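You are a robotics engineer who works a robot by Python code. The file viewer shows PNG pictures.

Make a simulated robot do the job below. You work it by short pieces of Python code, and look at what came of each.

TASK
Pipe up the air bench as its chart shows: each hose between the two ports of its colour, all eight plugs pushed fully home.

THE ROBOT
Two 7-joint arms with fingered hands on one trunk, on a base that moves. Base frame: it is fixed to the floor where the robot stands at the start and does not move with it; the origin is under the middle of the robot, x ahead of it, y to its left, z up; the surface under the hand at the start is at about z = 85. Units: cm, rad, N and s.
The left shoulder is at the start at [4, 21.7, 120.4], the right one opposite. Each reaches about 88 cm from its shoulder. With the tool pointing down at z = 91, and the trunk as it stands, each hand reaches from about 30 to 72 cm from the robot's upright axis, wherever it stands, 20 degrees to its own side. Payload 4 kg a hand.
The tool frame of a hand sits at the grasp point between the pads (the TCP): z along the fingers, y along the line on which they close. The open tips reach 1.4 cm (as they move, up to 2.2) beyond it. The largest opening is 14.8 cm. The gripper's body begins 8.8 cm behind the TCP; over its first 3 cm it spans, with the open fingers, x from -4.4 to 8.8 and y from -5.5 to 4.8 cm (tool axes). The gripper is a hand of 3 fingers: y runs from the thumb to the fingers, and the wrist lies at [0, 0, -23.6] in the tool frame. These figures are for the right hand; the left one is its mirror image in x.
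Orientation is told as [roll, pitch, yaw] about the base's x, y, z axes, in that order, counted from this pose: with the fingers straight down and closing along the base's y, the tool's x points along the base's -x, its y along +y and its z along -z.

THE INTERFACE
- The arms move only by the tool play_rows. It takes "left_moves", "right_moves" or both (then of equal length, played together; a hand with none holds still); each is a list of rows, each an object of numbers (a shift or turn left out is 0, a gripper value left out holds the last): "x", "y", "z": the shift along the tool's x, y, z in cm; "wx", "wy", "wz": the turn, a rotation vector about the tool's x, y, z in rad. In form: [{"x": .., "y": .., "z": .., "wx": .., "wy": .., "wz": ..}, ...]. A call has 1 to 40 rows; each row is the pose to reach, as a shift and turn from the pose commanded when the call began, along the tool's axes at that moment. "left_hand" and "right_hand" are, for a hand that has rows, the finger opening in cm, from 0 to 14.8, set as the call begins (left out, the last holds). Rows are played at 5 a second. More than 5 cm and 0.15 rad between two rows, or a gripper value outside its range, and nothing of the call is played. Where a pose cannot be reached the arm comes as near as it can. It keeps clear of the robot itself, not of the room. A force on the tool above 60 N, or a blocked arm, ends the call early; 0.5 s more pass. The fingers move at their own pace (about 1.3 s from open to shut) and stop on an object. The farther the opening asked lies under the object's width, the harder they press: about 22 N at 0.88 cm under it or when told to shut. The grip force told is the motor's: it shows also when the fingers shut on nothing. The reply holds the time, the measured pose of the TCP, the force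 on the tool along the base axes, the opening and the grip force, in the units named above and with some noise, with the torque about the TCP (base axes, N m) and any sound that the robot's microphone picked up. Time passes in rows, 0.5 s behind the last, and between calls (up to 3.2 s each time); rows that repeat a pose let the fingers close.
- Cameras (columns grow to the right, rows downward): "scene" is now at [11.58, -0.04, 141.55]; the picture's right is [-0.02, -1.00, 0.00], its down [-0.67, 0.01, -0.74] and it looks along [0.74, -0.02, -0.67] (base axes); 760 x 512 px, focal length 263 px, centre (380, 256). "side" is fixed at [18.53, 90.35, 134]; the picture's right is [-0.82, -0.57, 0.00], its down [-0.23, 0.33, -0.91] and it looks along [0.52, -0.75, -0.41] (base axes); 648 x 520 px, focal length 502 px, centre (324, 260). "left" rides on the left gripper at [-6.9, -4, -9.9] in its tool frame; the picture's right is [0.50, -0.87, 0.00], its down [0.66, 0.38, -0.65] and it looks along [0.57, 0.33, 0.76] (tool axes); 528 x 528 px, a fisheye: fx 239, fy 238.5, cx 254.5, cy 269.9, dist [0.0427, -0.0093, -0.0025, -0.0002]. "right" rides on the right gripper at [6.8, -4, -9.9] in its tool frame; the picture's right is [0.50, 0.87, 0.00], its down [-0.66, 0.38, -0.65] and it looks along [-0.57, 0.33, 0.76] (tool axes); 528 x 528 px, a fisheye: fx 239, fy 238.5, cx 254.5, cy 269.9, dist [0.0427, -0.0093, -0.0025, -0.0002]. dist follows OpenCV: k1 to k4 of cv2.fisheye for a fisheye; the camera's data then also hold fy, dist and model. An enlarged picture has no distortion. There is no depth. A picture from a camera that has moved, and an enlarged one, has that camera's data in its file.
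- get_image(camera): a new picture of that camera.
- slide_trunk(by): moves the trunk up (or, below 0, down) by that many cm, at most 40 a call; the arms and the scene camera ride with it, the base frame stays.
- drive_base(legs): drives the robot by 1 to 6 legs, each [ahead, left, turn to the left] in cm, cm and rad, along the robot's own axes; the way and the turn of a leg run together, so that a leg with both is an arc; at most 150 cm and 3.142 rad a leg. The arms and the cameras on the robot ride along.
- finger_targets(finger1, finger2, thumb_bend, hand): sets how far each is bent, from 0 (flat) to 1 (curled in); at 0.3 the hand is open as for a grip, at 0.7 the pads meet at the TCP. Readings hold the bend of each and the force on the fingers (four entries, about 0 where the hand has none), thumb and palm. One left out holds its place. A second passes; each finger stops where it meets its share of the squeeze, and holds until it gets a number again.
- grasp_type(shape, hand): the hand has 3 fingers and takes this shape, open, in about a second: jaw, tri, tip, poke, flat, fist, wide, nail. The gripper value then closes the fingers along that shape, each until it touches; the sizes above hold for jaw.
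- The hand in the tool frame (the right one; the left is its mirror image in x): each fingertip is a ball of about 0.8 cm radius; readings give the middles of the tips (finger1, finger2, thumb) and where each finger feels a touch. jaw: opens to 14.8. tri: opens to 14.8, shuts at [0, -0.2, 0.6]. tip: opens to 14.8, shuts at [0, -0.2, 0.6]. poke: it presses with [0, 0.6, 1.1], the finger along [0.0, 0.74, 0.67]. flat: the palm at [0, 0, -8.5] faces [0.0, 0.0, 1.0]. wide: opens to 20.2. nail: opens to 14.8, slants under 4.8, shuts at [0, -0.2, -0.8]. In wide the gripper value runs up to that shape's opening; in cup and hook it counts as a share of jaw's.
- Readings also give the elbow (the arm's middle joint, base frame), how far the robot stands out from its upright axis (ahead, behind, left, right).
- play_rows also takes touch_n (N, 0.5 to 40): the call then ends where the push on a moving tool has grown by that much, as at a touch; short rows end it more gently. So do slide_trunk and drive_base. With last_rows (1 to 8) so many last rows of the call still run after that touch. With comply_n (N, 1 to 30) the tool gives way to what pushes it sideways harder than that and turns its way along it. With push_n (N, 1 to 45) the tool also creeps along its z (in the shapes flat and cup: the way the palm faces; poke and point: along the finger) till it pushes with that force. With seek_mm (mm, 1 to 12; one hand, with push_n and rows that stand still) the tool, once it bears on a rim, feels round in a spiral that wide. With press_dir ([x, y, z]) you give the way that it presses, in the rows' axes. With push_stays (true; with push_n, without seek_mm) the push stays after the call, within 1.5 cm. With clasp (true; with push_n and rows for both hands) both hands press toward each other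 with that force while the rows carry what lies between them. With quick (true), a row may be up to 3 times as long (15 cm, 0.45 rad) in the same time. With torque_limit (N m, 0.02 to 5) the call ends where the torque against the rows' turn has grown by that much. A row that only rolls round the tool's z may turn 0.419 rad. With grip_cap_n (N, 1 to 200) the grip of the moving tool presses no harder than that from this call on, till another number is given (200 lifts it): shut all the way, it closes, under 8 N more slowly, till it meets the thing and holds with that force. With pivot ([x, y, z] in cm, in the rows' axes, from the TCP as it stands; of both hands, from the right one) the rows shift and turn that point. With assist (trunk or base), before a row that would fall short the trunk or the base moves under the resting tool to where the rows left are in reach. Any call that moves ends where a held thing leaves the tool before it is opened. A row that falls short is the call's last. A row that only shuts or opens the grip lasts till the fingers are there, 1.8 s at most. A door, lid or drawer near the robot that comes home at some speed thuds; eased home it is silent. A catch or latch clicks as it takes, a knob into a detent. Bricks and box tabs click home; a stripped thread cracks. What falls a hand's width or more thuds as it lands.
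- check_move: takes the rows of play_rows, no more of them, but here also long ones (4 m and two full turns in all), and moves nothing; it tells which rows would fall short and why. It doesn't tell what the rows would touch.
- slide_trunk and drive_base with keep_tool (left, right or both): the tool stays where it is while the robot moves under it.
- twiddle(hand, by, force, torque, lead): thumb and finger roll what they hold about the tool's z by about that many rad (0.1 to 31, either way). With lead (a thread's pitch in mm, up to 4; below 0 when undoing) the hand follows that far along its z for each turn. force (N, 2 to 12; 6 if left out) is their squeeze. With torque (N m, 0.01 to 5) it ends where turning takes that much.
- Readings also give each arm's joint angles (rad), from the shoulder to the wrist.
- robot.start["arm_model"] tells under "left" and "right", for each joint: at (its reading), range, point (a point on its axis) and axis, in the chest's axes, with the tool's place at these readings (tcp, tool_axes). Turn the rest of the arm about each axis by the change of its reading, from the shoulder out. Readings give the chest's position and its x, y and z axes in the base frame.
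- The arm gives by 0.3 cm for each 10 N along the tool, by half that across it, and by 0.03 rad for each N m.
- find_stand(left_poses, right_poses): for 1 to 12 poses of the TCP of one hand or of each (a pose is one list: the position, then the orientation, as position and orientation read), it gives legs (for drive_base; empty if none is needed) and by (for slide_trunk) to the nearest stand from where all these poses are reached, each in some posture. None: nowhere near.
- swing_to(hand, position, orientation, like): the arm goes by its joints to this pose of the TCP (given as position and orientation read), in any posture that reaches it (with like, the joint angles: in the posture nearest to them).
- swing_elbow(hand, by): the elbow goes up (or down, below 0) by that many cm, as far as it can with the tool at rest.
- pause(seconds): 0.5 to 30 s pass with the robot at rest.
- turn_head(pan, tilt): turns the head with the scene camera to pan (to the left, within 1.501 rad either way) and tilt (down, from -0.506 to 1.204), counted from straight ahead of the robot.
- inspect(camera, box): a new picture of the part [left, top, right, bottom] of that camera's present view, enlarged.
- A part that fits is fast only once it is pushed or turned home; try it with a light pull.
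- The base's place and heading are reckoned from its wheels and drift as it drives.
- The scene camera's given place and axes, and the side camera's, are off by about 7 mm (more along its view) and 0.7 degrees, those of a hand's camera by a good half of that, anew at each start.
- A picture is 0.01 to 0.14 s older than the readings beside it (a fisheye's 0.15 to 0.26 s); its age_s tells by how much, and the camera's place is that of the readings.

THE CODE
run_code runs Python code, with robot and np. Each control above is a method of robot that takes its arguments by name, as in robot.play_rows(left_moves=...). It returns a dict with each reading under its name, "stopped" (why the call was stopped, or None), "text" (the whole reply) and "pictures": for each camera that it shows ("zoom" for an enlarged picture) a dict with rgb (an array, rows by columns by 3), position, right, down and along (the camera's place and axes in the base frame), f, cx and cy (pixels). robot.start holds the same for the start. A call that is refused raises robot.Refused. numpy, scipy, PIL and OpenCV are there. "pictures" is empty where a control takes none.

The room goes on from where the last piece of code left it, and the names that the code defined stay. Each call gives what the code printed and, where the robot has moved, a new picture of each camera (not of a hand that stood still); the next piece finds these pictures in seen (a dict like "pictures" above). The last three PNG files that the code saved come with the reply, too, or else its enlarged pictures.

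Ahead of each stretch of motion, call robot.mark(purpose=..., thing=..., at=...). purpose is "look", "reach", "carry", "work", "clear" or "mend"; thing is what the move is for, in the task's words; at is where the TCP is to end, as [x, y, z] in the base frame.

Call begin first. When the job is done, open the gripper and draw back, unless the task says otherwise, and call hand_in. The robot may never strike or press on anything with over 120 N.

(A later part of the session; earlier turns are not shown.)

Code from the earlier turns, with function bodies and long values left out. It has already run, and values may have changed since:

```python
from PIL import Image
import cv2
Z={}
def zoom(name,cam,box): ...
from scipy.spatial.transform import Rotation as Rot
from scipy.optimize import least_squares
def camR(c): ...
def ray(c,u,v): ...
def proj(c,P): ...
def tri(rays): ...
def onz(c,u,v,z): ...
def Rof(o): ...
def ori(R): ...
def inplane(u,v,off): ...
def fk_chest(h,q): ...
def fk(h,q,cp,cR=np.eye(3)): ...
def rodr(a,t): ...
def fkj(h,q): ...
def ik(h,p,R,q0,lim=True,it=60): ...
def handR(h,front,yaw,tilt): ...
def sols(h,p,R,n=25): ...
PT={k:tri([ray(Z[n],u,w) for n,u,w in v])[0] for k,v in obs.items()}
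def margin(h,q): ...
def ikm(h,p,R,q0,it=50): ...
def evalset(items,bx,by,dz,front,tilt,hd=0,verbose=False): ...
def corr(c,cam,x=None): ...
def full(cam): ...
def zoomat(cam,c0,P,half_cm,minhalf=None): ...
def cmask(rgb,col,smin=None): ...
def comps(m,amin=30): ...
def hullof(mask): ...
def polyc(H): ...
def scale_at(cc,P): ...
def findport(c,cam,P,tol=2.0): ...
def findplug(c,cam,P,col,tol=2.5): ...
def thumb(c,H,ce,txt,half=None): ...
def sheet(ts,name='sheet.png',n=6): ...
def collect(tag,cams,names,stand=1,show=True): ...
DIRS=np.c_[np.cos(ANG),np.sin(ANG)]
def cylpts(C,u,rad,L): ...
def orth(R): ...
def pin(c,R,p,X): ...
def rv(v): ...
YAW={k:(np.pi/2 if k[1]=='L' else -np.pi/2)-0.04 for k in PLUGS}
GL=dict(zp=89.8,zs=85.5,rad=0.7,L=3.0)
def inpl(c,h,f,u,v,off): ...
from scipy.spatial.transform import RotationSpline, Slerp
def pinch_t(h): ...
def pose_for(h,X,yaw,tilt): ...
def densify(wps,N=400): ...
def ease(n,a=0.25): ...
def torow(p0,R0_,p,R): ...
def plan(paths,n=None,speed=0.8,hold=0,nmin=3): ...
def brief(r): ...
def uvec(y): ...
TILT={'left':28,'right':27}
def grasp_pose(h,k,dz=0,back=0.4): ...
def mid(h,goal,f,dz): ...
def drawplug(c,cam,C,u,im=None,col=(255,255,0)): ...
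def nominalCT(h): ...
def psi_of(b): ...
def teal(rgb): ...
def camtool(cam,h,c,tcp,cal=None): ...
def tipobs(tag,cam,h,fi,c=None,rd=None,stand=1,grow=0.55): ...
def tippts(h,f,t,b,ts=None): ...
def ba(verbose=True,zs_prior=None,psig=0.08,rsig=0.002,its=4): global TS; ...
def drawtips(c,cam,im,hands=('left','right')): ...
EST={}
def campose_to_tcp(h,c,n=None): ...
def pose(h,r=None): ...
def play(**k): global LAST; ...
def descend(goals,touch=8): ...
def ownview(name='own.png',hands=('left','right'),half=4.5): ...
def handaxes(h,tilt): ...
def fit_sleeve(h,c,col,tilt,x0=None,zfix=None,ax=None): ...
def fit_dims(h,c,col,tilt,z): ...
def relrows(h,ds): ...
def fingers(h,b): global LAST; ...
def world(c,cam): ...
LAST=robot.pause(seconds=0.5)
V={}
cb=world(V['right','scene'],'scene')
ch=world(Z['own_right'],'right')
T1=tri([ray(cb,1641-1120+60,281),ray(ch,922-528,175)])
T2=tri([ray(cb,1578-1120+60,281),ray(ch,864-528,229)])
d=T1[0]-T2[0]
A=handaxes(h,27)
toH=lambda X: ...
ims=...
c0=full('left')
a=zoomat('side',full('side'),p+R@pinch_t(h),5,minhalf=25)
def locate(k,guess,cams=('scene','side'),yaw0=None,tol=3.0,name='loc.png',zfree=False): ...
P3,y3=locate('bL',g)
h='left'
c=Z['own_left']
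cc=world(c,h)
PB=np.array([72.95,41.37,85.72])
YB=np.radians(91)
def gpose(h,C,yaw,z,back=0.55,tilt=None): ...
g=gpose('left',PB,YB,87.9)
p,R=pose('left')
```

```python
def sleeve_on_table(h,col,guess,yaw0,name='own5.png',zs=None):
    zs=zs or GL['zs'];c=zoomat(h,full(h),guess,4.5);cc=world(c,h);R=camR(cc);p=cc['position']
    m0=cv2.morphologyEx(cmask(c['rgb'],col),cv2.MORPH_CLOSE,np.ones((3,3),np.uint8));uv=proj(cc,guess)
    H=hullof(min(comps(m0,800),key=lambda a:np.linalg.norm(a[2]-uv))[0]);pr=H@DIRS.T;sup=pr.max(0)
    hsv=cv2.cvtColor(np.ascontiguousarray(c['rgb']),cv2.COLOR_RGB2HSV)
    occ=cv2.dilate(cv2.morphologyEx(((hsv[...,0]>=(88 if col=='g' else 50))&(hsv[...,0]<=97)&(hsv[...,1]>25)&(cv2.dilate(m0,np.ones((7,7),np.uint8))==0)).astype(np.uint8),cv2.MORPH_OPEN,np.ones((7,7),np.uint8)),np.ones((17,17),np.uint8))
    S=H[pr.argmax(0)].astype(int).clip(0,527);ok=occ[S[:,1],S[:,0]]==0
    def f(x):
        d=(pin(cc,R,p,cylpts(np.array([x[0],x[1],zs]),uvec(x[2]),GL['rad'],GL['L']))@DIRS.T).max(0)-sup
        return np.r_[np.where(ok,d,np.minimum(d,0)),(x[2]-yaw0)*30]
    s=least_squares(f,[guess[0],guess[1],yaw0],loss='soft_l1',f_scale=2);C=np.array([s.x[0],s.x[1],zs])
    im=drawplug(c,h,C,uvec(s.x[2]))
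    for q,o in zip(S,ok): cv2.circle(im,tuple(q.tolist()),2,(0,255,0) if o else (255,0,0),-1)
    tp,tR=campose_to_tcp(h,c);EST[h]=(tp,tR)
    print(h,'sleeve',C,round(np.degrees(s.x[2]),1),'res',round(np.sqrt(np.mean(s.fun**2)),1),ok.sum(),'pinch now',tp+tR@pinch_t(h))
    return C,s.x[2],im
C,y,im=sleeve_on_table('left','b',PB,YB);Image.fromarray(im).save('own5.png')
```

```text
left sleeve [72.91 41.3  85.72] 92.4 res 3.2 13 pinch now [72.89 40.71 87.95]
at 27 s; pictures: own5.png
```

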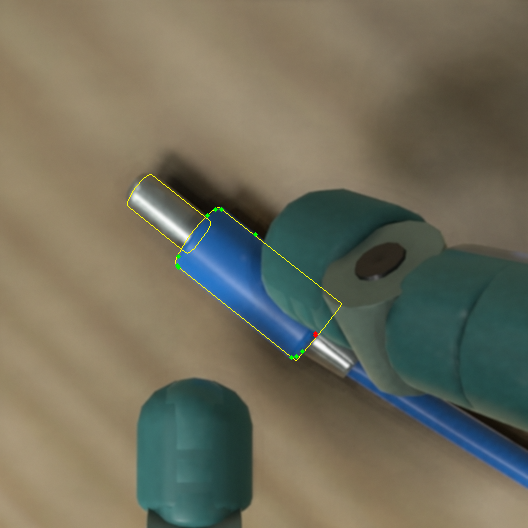

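```python
g=gpose('left',C,np.radians(91.5),86.02)
def downrows(h,g,steps=(0.25,0.55,0.8,0.93,1,1)):
    p,R=pose(h);S=Slerp([0,1],Rot.from_matrix([R,g[1]]));rows=[]
    for f in steps:
        f2=min(1,f*1.8);q=p+(g[0]-p)*[f2,f2,f];rows.append(torow(p,R,q,S(f2).as_matrix()))
    return rows
r=play(left_moves=downrows('left',g))
C2,y2,im=sleeve_on_table('left','b',C,y);Image.fromarray(im).save('own6.png')
```

```text
t 28.9 stopped: None
left tcp [72.93 41.23 86.95] pinch [72.94 40.7  85.99] F [0.1, 0.6, 4.4]  T [-0.03, -0.02, 0.0] q [ 1.49  0.03 -1.88  1.17 -2.43  2.11 -0.06] elb [59.11, 53.28, 116.63]
    bend [0.01, 0.63, 0.63] ff [0.0, 0.0, 0.0, 0.0, 4.1, 0.0] tips [[-9.69, 5.59, -1.37], [1.74, 1.01, 0.55], [0.01, -1.98, 0.56]] grip 1.8
right tcp [ 73.33 -14.24  92.06] pinch [ 73.37 -13.69  91.1 ] F [-0.4, 0.1, 0.2]  T [-0.02, -0.01, 0.0] q [ 1.77  0.8  -2.19  1.4  -2.25  1.7  -0.35] elb [49.59, -12.88, 124.4]
    bend [0.0, 0.64, 0.72] ff [0.1, 8.9, 0.1, 0.0, 8.8, 0.0] tips [[9.69, 5.58, -1.38], [-1.31, 1.27, 0.92], [0.02, -0.24, 0.4]] grip 8.3
  > left_touch: [-, -, [0.49, -2.18, 1.46]]
  > right_touch: [-, [-1.02, 0.77, 0.94], [-0.45, -0.12, 1.16]]
  > left joints allow a turn about the tool's z of: [3.142, -3.316]
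left sleeve [73.06 41.18 85.72] 92.0 res 0.6 11 pinch now [72.98 40.58 85.99]
at 29 s; pictures: scene, left, side, own6.png
```

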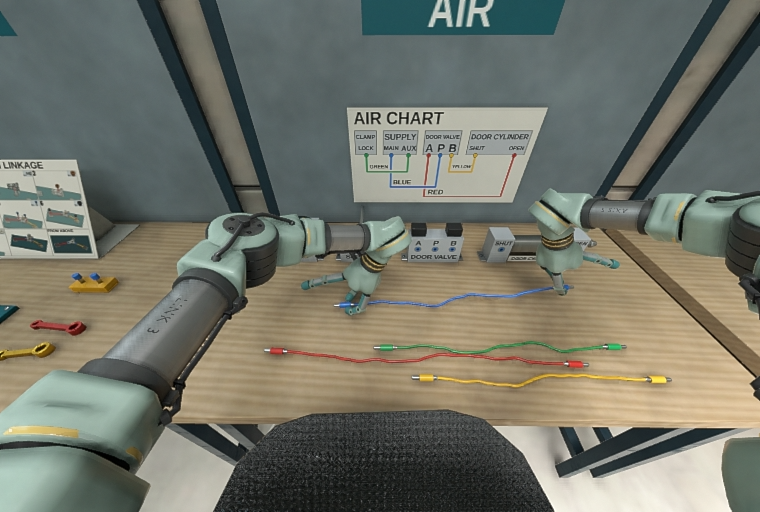

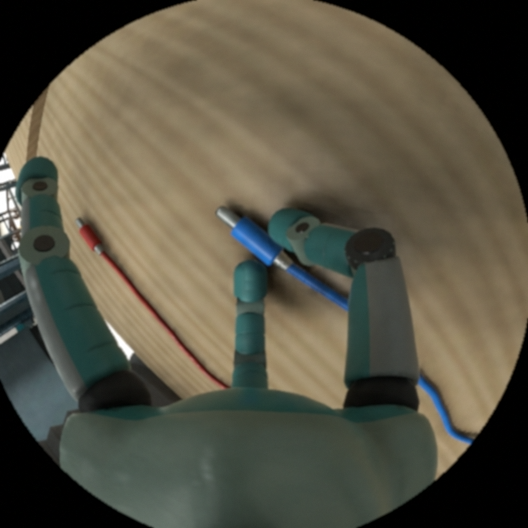

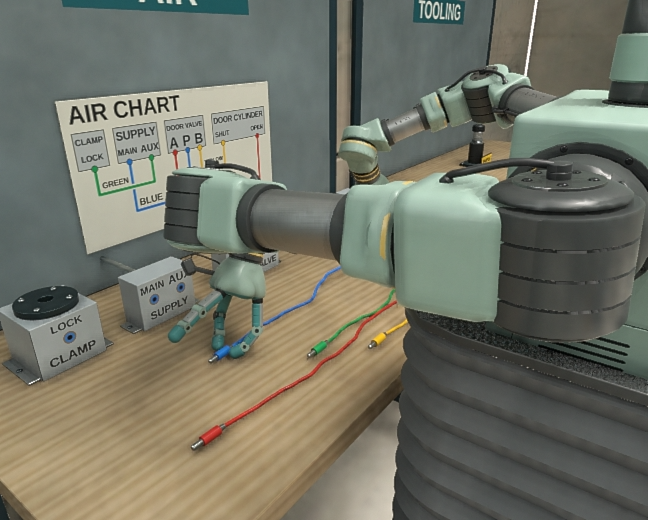

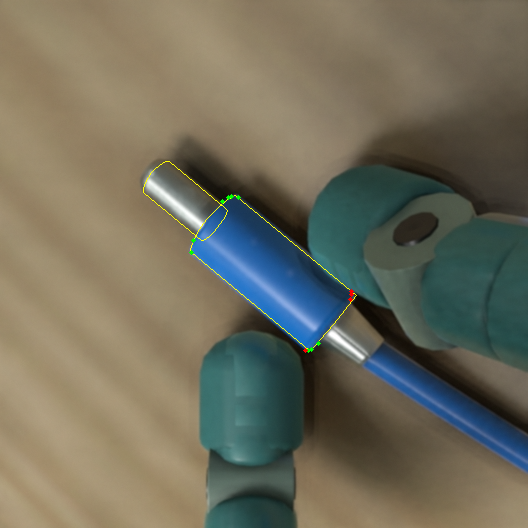

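```python
r=fingers('left',0.71)
```

```text
t 30.0 stopped: None
left tcp [72.88 41.11 87.06] pinch [72.89 40.58 86.1 ] F [0.5, -1.7, 6.4] [0.43, -0.24, 4.5] T [-0.04, -0.07, -0.01] q [ 1.49  0.03 -1.88  1.17 -2.43  2.11 -0.06] elb [59.11, 53.28, 116.63]
    bend [0.01, 0.67, 0.69] ff [0.1, 4.9, 0.1, 0.0, 9.8, 0.1] tips [[-9.69, 5.59, -1.37], [0.93, 0.65, 0.77], [0.01, -1.39, 0.99]] grip 7.4
right tcp [ 73.32 -14.26  92.07] pinch [ 73.36 -13.71  91.11] F [0.5, 0.4, -0.8] [-0.09, 0.16, -0.35] T [0.04, 0.01, 0.03] q [ 1.77  0.8  -2.19  1.4  -2.25  1.7  -0.35] elb [49.59, -12.88, 124.4]
    bend [0.0, 0.64, 0.72] ff [0.1, 8.7, 0.0, 0.0, 8.7, 0.0] tips [[9.69, 5.58, -1.38], [-1.31, 1.27, 0.92], [0.02, -0.24, 0.4]] grip 9.3
  > left_touch: [-, [0.83, 0.18, 0.87], [0.38, -1.31, 1.48]]
  > right_touch: [-, [-1.0, 0.76, 0.86], [-0.51, -0.22, 1.05]]
at 30 s; pictures: scene, side
```

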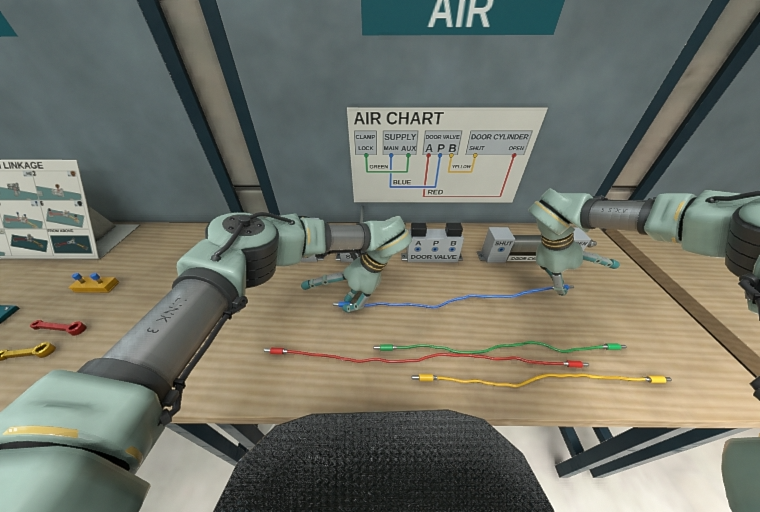

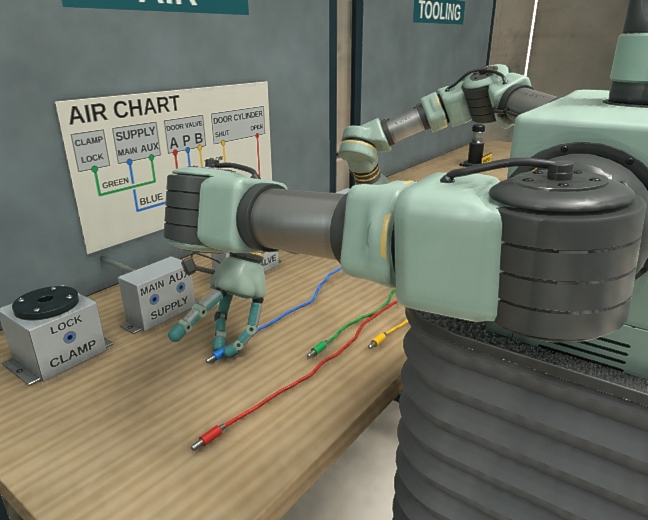

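```python
ownview('own7.png')
p,R=pose('left');a=zoomat('side',full('side'),p+R@pinch_t('left'),4,minhalf=20);b=zoomat('scene',full('scene'),p+R@pinch_t('left'),4,minhalf=18)
Image.fromarray(np.hstack([a['rgb'][:512],b['rgb']])).save('v6.png')
```

```text
at 30 s; pictures: own7.png, v6.png
```

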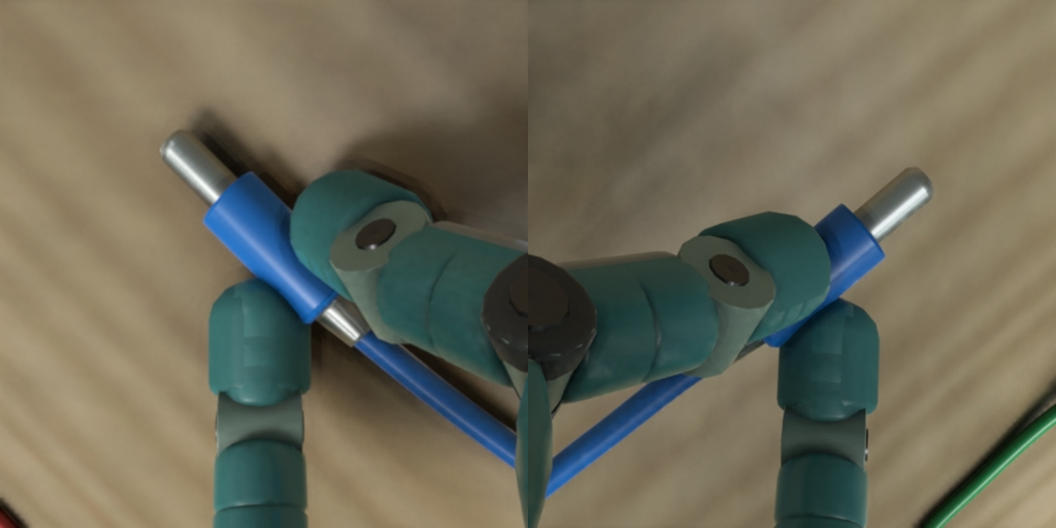

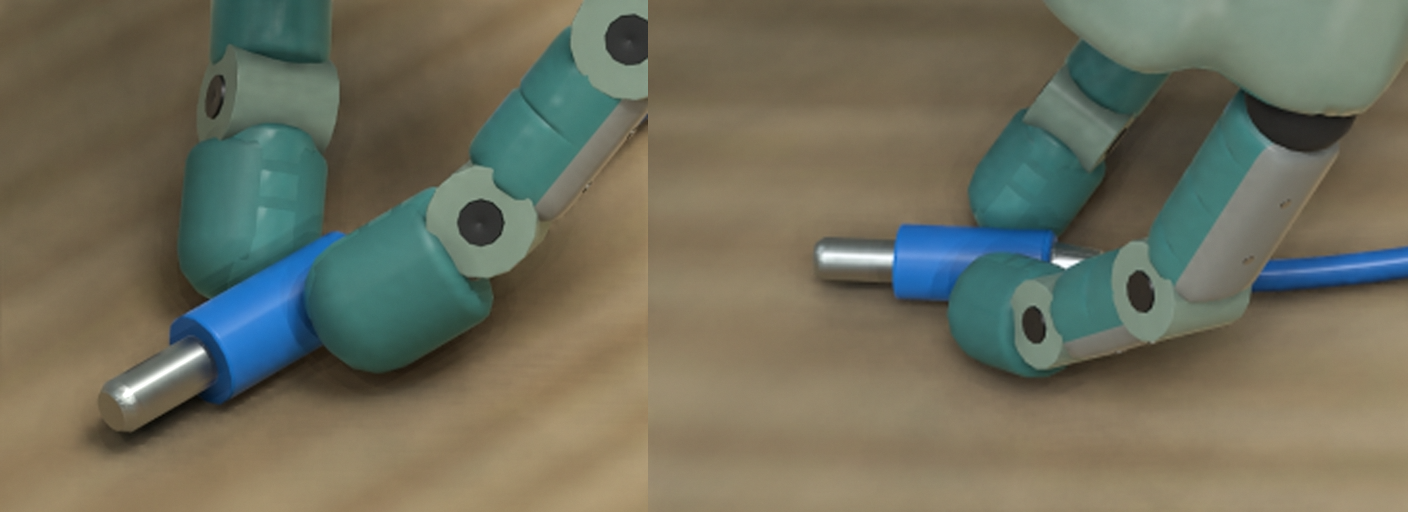

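```python
robot.mark(purpose='carry',thing='blue hose',at=[72.9,40.5,92.0])
r=play(left_moves=relrows('left',[[0,0,0.3],[0,0,0.8],[0,-0.1,1.5],[0,-0.2,2.4],[0,-0.4,3.5],[0,-0.6,4.5],[0,-0.7,5]]))
```

```text
t 31.8 stopped: None
left tcp [72.7  40.65 91.87] pinch [72.71 40.12 90.91] F [0.0, -0.5, 0.4]  T [0.02, 0.0, -0.04] q [ 1.59  0.03 -1.88  1.22 -2.38  2.18 -0.08] elb [59.2, 53.54, 120.17]
    bend [0.01, 0.67, 0.69] ff [0.1, 4.2, 0.0, 0.0, 3.9, 0.0] tips [[-9.69, 5.59, -1.37], [0.96, 0.63, 0.76], [-0.03, -1.54, 0.9]] grip 3.9
right tcp [ 73.3  -14.22  92.04] pinch [ 73.34 -13.67  91.08] F [0.4, 0.4, 0.4]  T [-0.01, -0.02, 0.03] q [ 1.78  0.8  -2.19  1.4  -2.25  1.7  -0.35] elb [49.45, -12.72, 124.29]
    bend [0.0, 0.64, 0.72] ff [0.0, 8.8, 0.1, 0.0, 8.7, 0.0] tips [[9.69, 5.58, -1.38], [-1.31, 1.27, 0.92], [0.02, -0.24, 0.4]] grip 8.6
  > left_touch: [-, [0.85, 0.11, 1.01], [0.27, -1.0, 1.07]]
  > right_touch: [-, [-0.96, 0.86, 0.85], [-0.57, -0.23, 1.09]]
  > left joints allow a turn about the tool's z of: [2.967, -3.316]
at 32 s; pictures: scene, left, side
```

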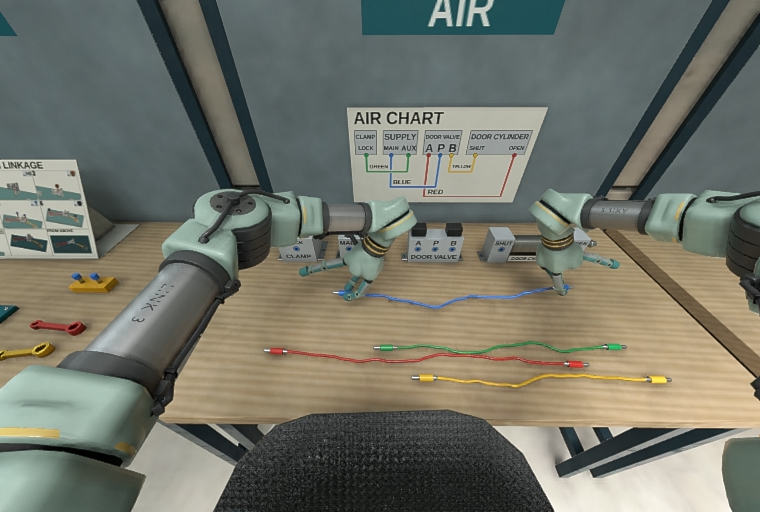

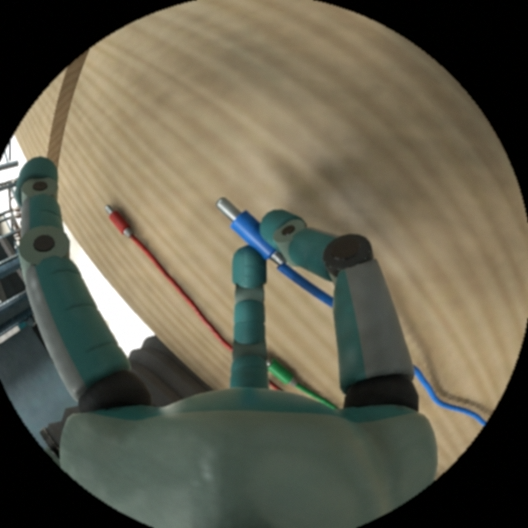

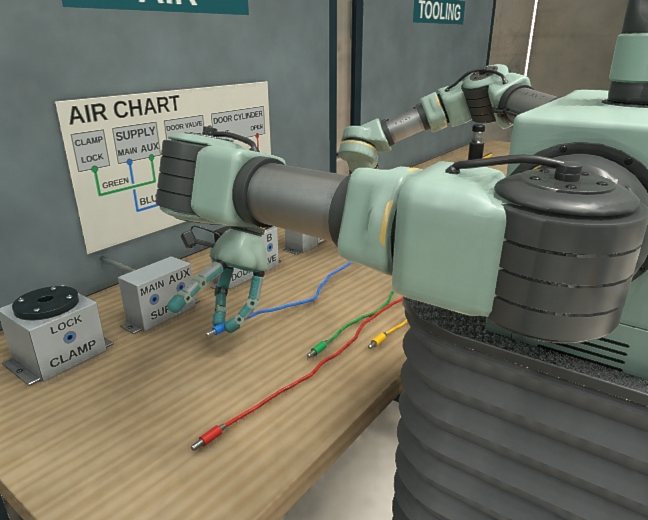

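```python
ownview('own8.png')
p,R=pose('left');a=zoomat('side',full('side'),p+R@pinch_t('left'),4,minhalf=20);b=zoomat('scene',full('scene'),p+R@pinch_t('left'),4,minhalf=18)
Image.fromarray(np.hstack([a['rgb'][:512],b['rgb']])).save('v7.png')
```

```text
at 32 s; pictures: own8.png, v7.png
```

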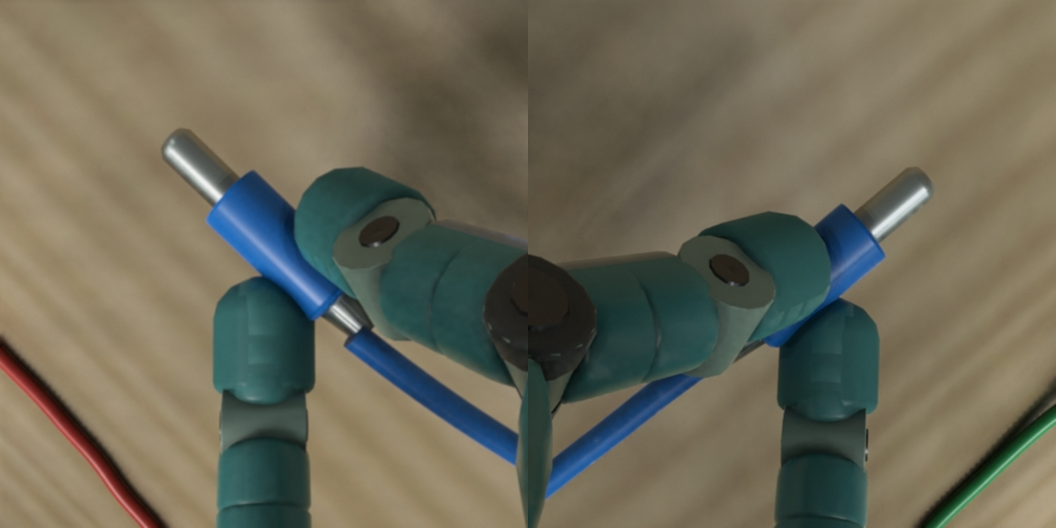

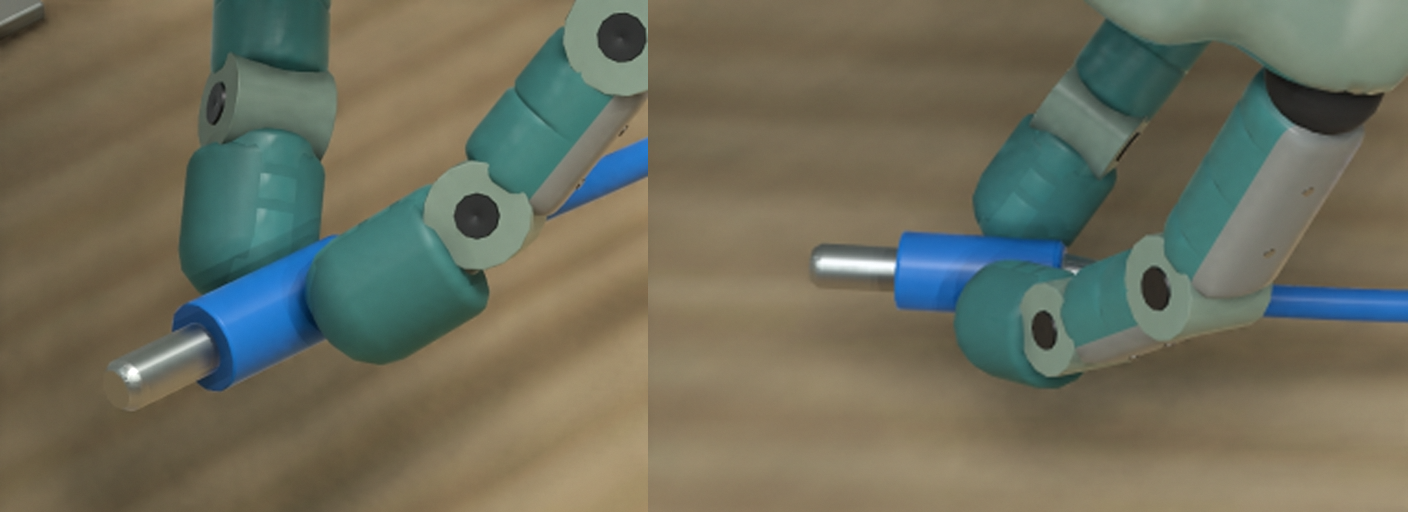

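```python
r=fingers('left',0.722)
```

```text
t 32.9 stopped: None
left tcp [72.84 40.73 91.97] pinch [72.85 40.2  91.01] F [-0.2, -0.1, 1.0] [0.05, -0.04, -0.16] T [-0.01, 0.03, -0.01] q [ 1.59  0.03 -1.88  1.22 -2.38  2.18 -0.09] elb [59.5, 53.41, 120.36]
    bend [0.01, 0.69, 0.72] ff [0.0, 0.0, 0.1, 0.0, 0.0, 0.0] tips [[-9.69, 5.59, -1.37], [0.77, 0.56, 0.59], [-0.05, -0.43, 0.37]] grip 0.0
right tcp [ 73.31 -14.21  92.04] pinch [ 73.35 -13.66  91.08] F [-0.6, 0.0, -0.2] [-0.14, 0.05, -0.37] T [0.0, 0.0, 0.01] q [ 1.77  0.8  -2.19  1.4  -2.25  1.7  -0.35] elb [49.45, -12.72, 124.29]
    bend [0.0, 0.64, 0.72] ff [0.1, 8.8, 0.0, 0.0, 8.8, 0.0] tips [[9.69, 5.58, -1.38], [-1.31, 1.27, 0.92], [0.02, -0.24, 0.4]] grip 8.8
  > right_touch: [-, [-1.06, 0.82, 0.89], [-0.53, -0.23, 1.1]]
at 33 s; pictures: scene, left, side
```

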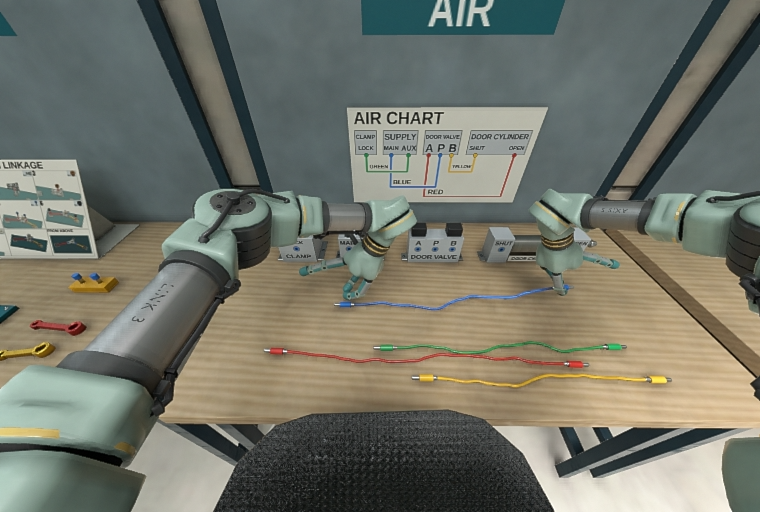

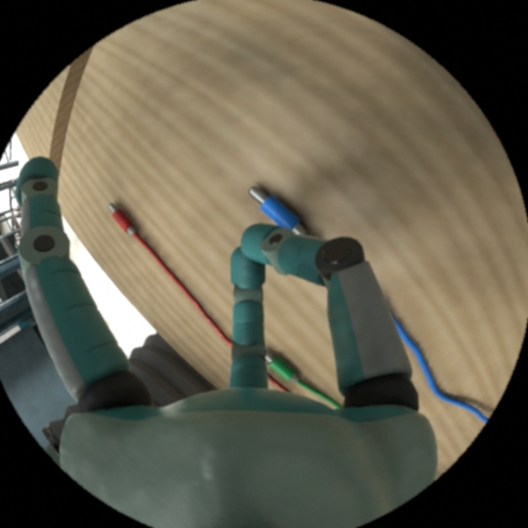

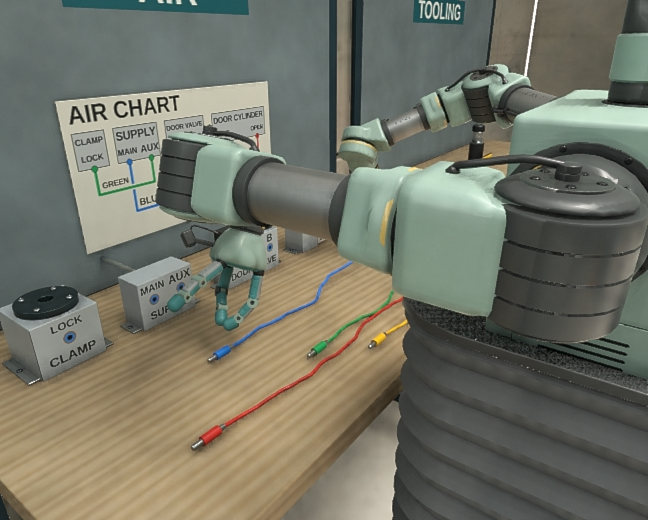

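```python
ownview('own9.png')
p,R=pose('left');a=zoomat('side',full('side'),p+R@pinch_t('left'),4,minhalf=20);b=zoomat('scene',full('scene'),p+R@pinch_t('left'),4,minhalf=18)
Image.fromarray(np.hstack([a['rgb'][:512],b['rgb']])).save('v8.png')
```

```text
at 33 s; pictures: own9.png, v8.png
```

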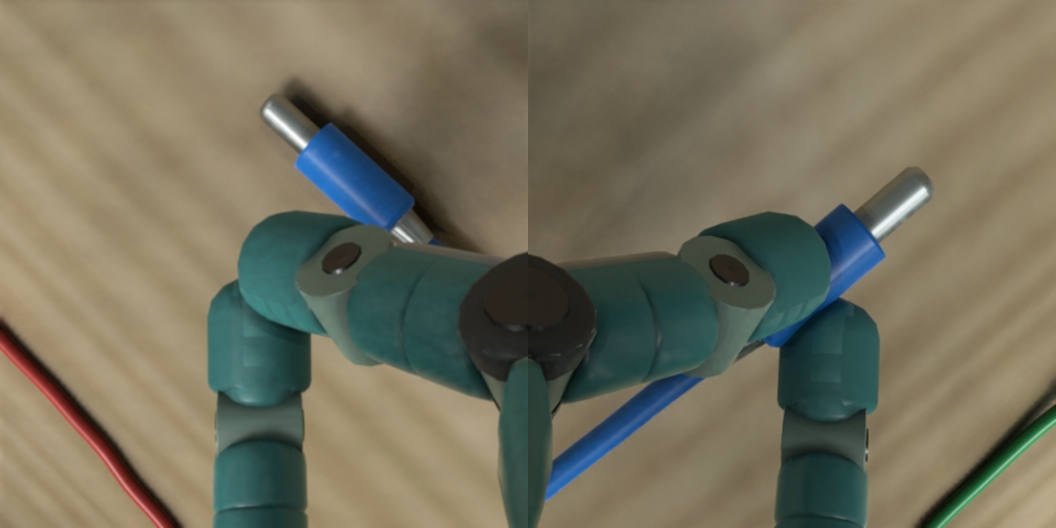

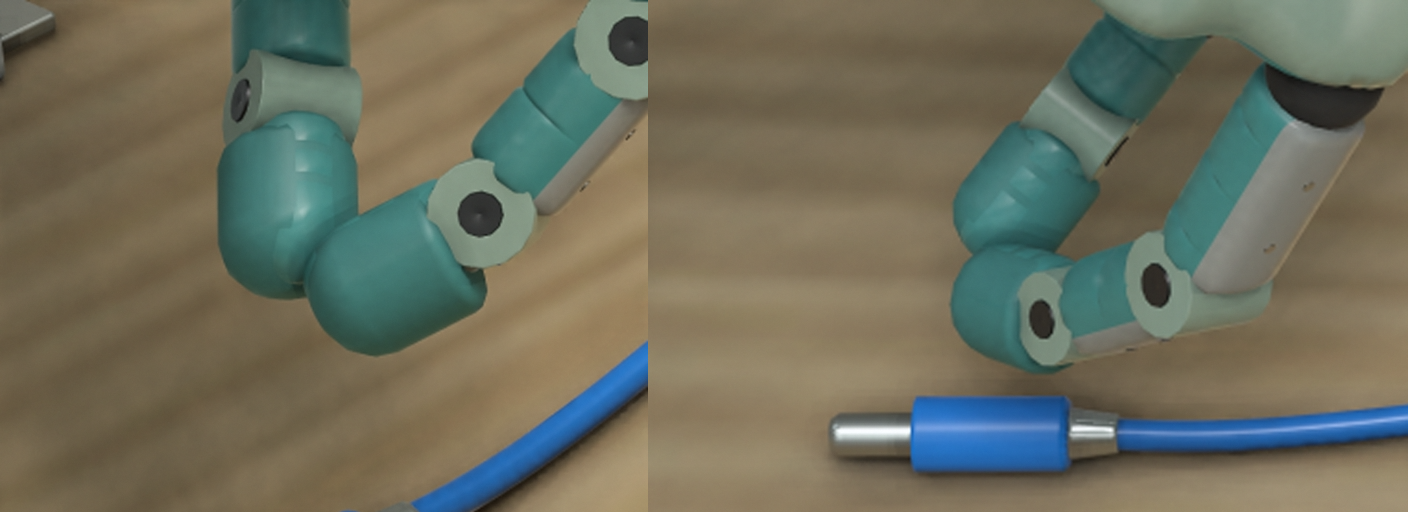

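```python
ROLL={'left':np.radians(-2.5),'right':0.0}
_handR=handR
def handR(h,front,yaw,tilt): return rv(uvec(yaw)*ROLL[h])@_handR(h,front,yaw,tilt)
C,y,im=sleeve_on_table('left','b',np.array([73.0,41.3,85.72]),np.radians(91));Image.fromarray(im).save('own10.png')
P3,y3=locate('bL',C,yaw0=y)
est=EST['left']
def fingers(h,b2,bt=None):
    global LAST
    LAST=robot.finger_targets(hand=h,finger2=b2,thumb_bend=b2 if bt is None else bt);EST.clear();brief(LAST);return LAST
```

```text
left sleeve [73.2  41.31 85.72] 89.4 res 3.7 15 pinch now [72.88 40.17 90.95]
bL [72.89 41.3   1.56 -0.    0.  ] 89.10208822434383 res 0.020439692132653606 ['scene', 'side']
at 33 s; pictures: own10.png, loc.png
```

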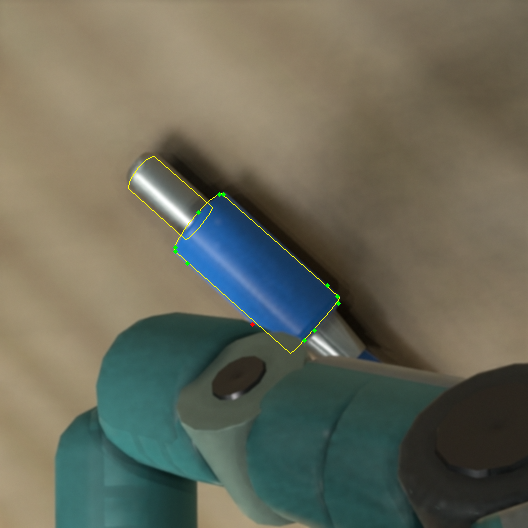

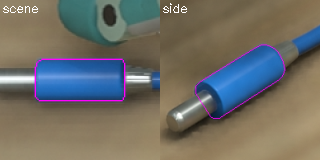

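```python
g=gpose('left',C,np.radians(89.3),86.14,back=0.45)
robot.mark(purpose='mend',thing='blue hose, left plug',at=[float(v) for v in g[0]])
r=fingers('left',0.635);EST['left']=est
r=play(left_moves=downrows('left',g,steps=(0.12,0.35,0.6,0.8,0.92,0.98,1,1,1)))
C2,y2,im=sleeve_on_table('left','b',C,y);Image.fromarray(im).save('own11.png')
```

```text
t 33.8 stopped: None
left tcp [72.84 40.72 91.96] pinch [72.85 40.19 90.99] F [0.4, -0.4, 0.1] [-0.01, -0.06, -0.04] T [-0.01, 0.03, -0.02] q [ 1.59  0.03 -1.88  1.22 -2.38  2.18 -0.09] elb [59.5, 53.41, 120.36]
    bend [0.01, 0.63, 0.63] ff [0.0, 0.1, 0.1, 0.0, 0.1, 0.0] tips [[-9.69, 5.59, -1.37], [1.73, 0.92, 0.58], [-0.02, -2.06, 0.58]] grip 0.0
right tcp [ 73.31 -14.21  92.04] pinch [ 73.35 -13.66  91.08] F [0.5, -0.2, -0.3] [0.0, 0.09, -0.25] T [0.02, 0.0, -0.01] q [ 1.77  0.8  -2.19  1.4  -2.25  1.7  -0.35] elb [49.45, -12.72, 124.29]
    bend [0.0, 0.64, 0.72] ff [0.0, 8.9, 0.0, 0.0, 8.8, 0.0] tips [[9.69, 5.58, -1.38], [-1.31, 1.27, 0.92], [0.02, -0.24, 0.4]] grip 8.7
  > right_touch: [-, [-1.0, 0.78, 0.85], [-0.52, -0.21, 1.07]]
t 35.7 stopped: None
left tcp [73.19 41.3  86.95] pinch [73.22 40.76 85.99] F [0.0, -0.8, -0.4] [0.06, -0.04, 0.58] T [0.0, -0.02, 0.02] q [ 1.5   0.06 -1.87  1.25 -2.48  2.1  -0.02] elb [59.22, 54.3, 116.46]
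    bend [0.01, 0.63, 0.63] ff [0.0, 0.1, 0.0, 0.0, 0.1, 0.1] tips [[-9.69, 5.59, -1.37], [1.72, 1.09, 0.62], [-0.02, -2.06, 0.58]] grip 0.0
right tcp [ 73.3  -14.22  92.04] pinch [ 73.34 -13.67  91.08] F [-0.6, 0.0, -0.2] [0.15, -0.08, -0.12] T [-0.02, -0.03, 0.0] q [ 1.78  0.8  -2.19  1.4  -2.25  1.7  -0.36] elb [49.42, -12.77, 124.06]
    bend [0.0, 0.64, 0.72] ff [0.0, 8.8, 0.1, 0.0, 8.8, 0.1] tips [[9.69, 5.58, -1.38], [-1.31, 1.27, 0.92], [0.02, -0.24, 0.4]] grip 8.9
  > right_touch: [-, [-1.06, 0.79, 0.95], [-0.56, -0.21, 1.12]]
  > left joints allow a turn about the tool's z of: [3.142, -3.142]
left sleeve [73.29 41.23 85.72] 88.1 res 1.1 15 pinch now [73.34 40.71 86.05]
at 36 s; pictures: scene, left, side, own11.png
```

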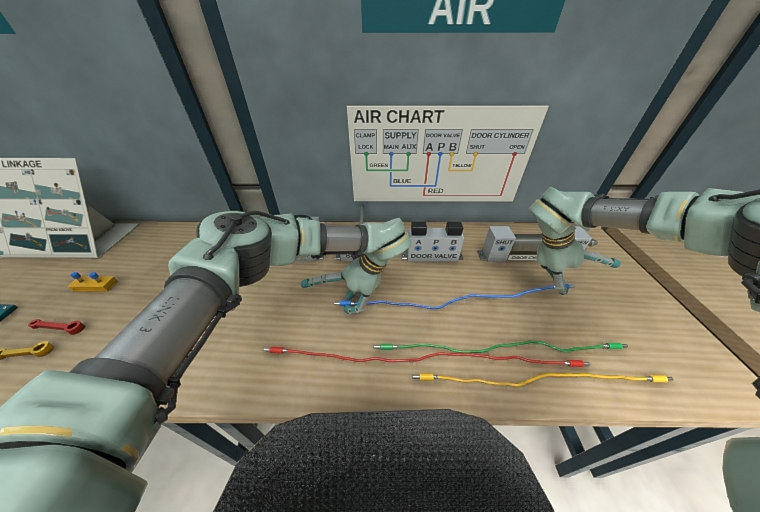

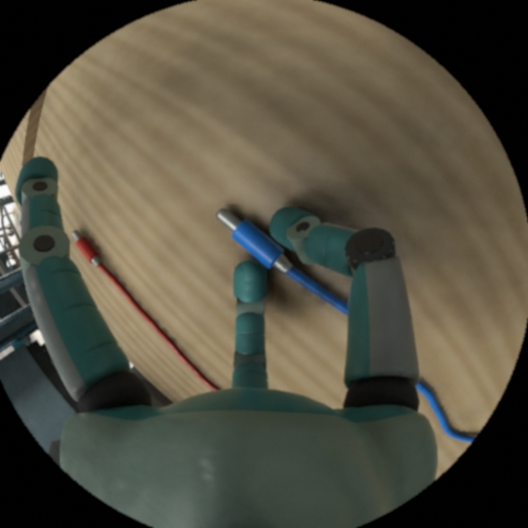

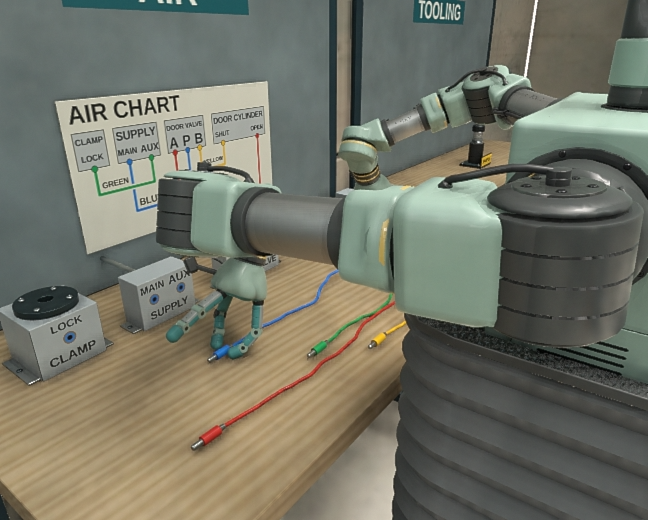

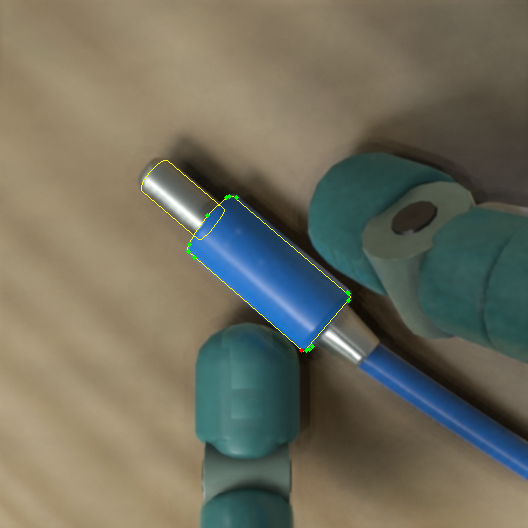

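```python
r=fingers('left',0.715,0.722)
```

```text
t 37.1 stopped: None
left tcp [73.19 41.23 87.16] pinch [73.22 40.69 86.2 ] F [0.4, -1.2, 2.8] [0.36, -0.34, 0.9] T [-0.02, -0.02, 0.01] q [ 1.5   0.06 -1.87  1.25 -2.48  2.1  -0.02] elb [59.22, 54.3, 116.46]
    bend [0.01, 0.63, 0.73] ff [0.2, 10.4, 0.1, 0.0, 8.5, 0.1] tips [[-9.69, 5.59, -1.37], [1.33, 1.34, 0.87], [0.03, -0.23, 0.3]] grip 9.8
right tcp [ 73.3  -14.2   92.04] pinch [ 73.34 -13.65  91.08] F [0.7, -0.2, 0.2] [-0.12, 0.19, -0.3] T [-0.03, -0.01, 0.02] q [ 1.78  0.8  -2.19  1.4  -2.25  1.7  -0.36] elb [49.42, -12.77, 124.06]
    bend [0.0, 0.64, 0.72] ff [0.0, 8.8, 0.0, 0.0, 8.9, 0.0] tips [[9.69, 5.58, -1.38], [-1.31, 1.27, 0.92], [0.02, -0.24, 0.4]] grip 9.0
  > left_touch: [-, [1.09, 0.88, 1.1], [0.38, -0.17, 1.05]]
  > right_touch: [-, [-0.98, 0.81, 0.93], [-0.52, -0.13, 1.09]]
at 37 s; pictures: scene, left, side
```

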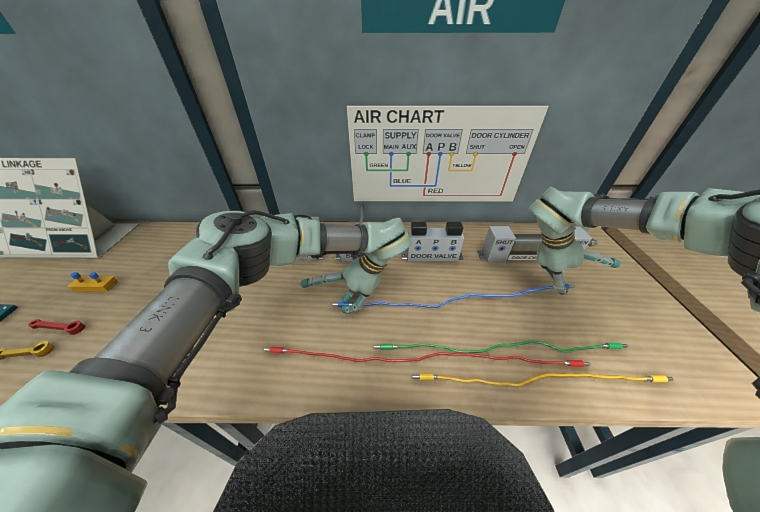

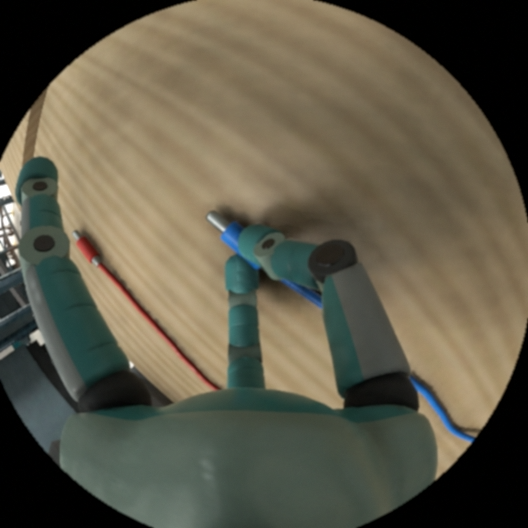

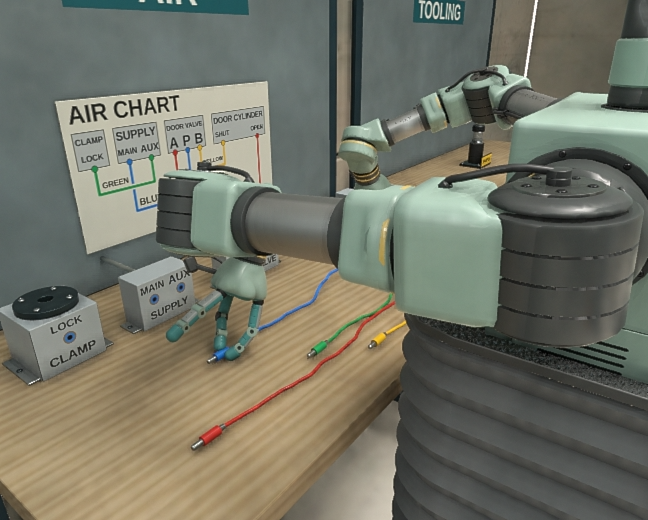

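```python
ownview('own12.png')
p,R=pose('left');a=zoomat('side',full('side'),p+R@pinch_t('left'),4,minhalf=20);b=zoomat('scene',full('scene'),p+R@pinch_t('left'),4,minhalf=18)
Image.fromarray(np.hstack([a['rgb'][:512],b['rgb']])).save('v9.png')
```

```text
at 37 s; pictures: own12.png, v9.png
```

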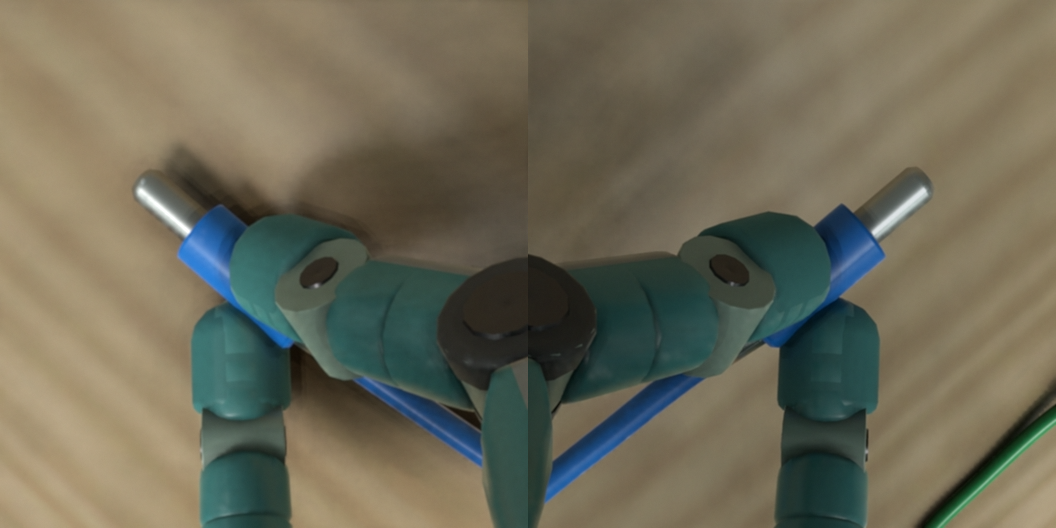

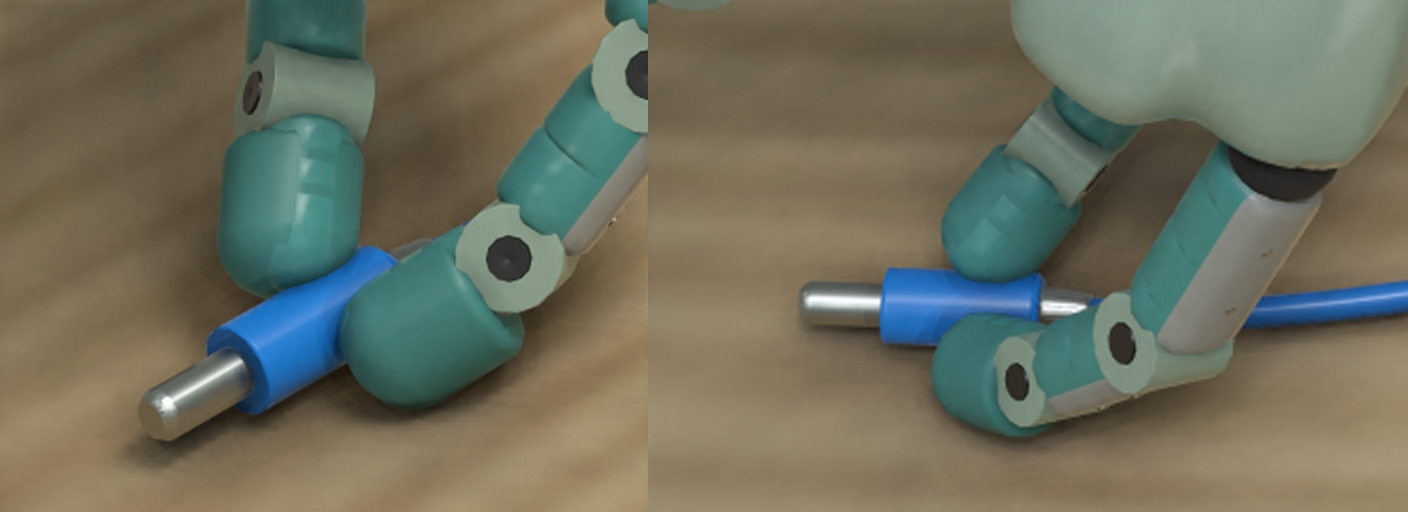

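```python
PY=-0.038;UP=uvec(PY)
def tip_goal(h,port,s,tipH,dyaw=0,dpitch=0,dz=0):
    R=handR(h,'f1',PY,np.radians(TILT[h]));A=handaxes(h,TILT[h])
    R=rv([0,0,-dyaw])@rv(np.cross([0,0,1.],UP)*dpitch)@R
    return np.array(port)-s*UP+[0,0,dz]-R@(pinch_t(h)+A@np.array(tipH)),R
gl=tip_goal('left',PT['MAIN'],3.0,[3.95,0.5,-0.3]);gr=tip_goal('right',PT['P'],3.0,[4.0,-0.45,-0.3])
pl,Rl=pose('left');pr,Rr=pose('right')
def sl(R1,R2,f): return Slerp([0,1],Rot.from_matrix([R1,R2]))(f).as_matrix()
lift=[torow(pl,Rl,pl+[0,0,d],Rl) for d in (0.3,0.9,1.8)]
EST['left']=(pl+[0,0,1.8],Rl)
mv=plan({'left':[(pl+[0.5,-0.3,5],sl(Rl,gl[1],0.08)),(gl[0]+[-4,0,2],sl(Rl,gl[1],0.8)),(gl[0]+[-2,0,1],gl[1]),gl],
         'right':[(pr+[0.8,5,1.5],sl(Rr,gr[1],0.12)),(gr[0]+[-5,-4,2.5],sl(Rr,gr[1],0.85)),(gr[0]+[-2.5,0,1.2],gr[1]),gr]},speed=0.7)
EST.clear()
d=Rl.T@np.array([0,0,1.8])
mv['left_moves']=lift+[dict(m,x=m['x']+d[0],y=m['y']+d[1],z=m['z']+d[2]) for m in mv['left_moves']]
mv['right_moves']=[dict(x=0,y=0,z=0)]*3+mv['right_moves']
print(len(mv['left_moves']),gl[0],gr[0]);print(robot.check_move(**mv)['text'])
```

```text
24 [83.72 40.66 91.68] [82.73 15.59 91.68]
every row is in reach
left fingertips at the last pose, as now bent (base frame): [[92.9, 40.7, 98.2], [83.8, 42.6, 90.6], [83.7, 40.6, 91.4]]
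right fingertips at the last pose, as now bent (base frame): [[91.9, 15.3, 98.0], [82.5, 13.8, 90.6], [82.6, 15.8, 91.3]]
at 37 s; pictures: scene, side
```

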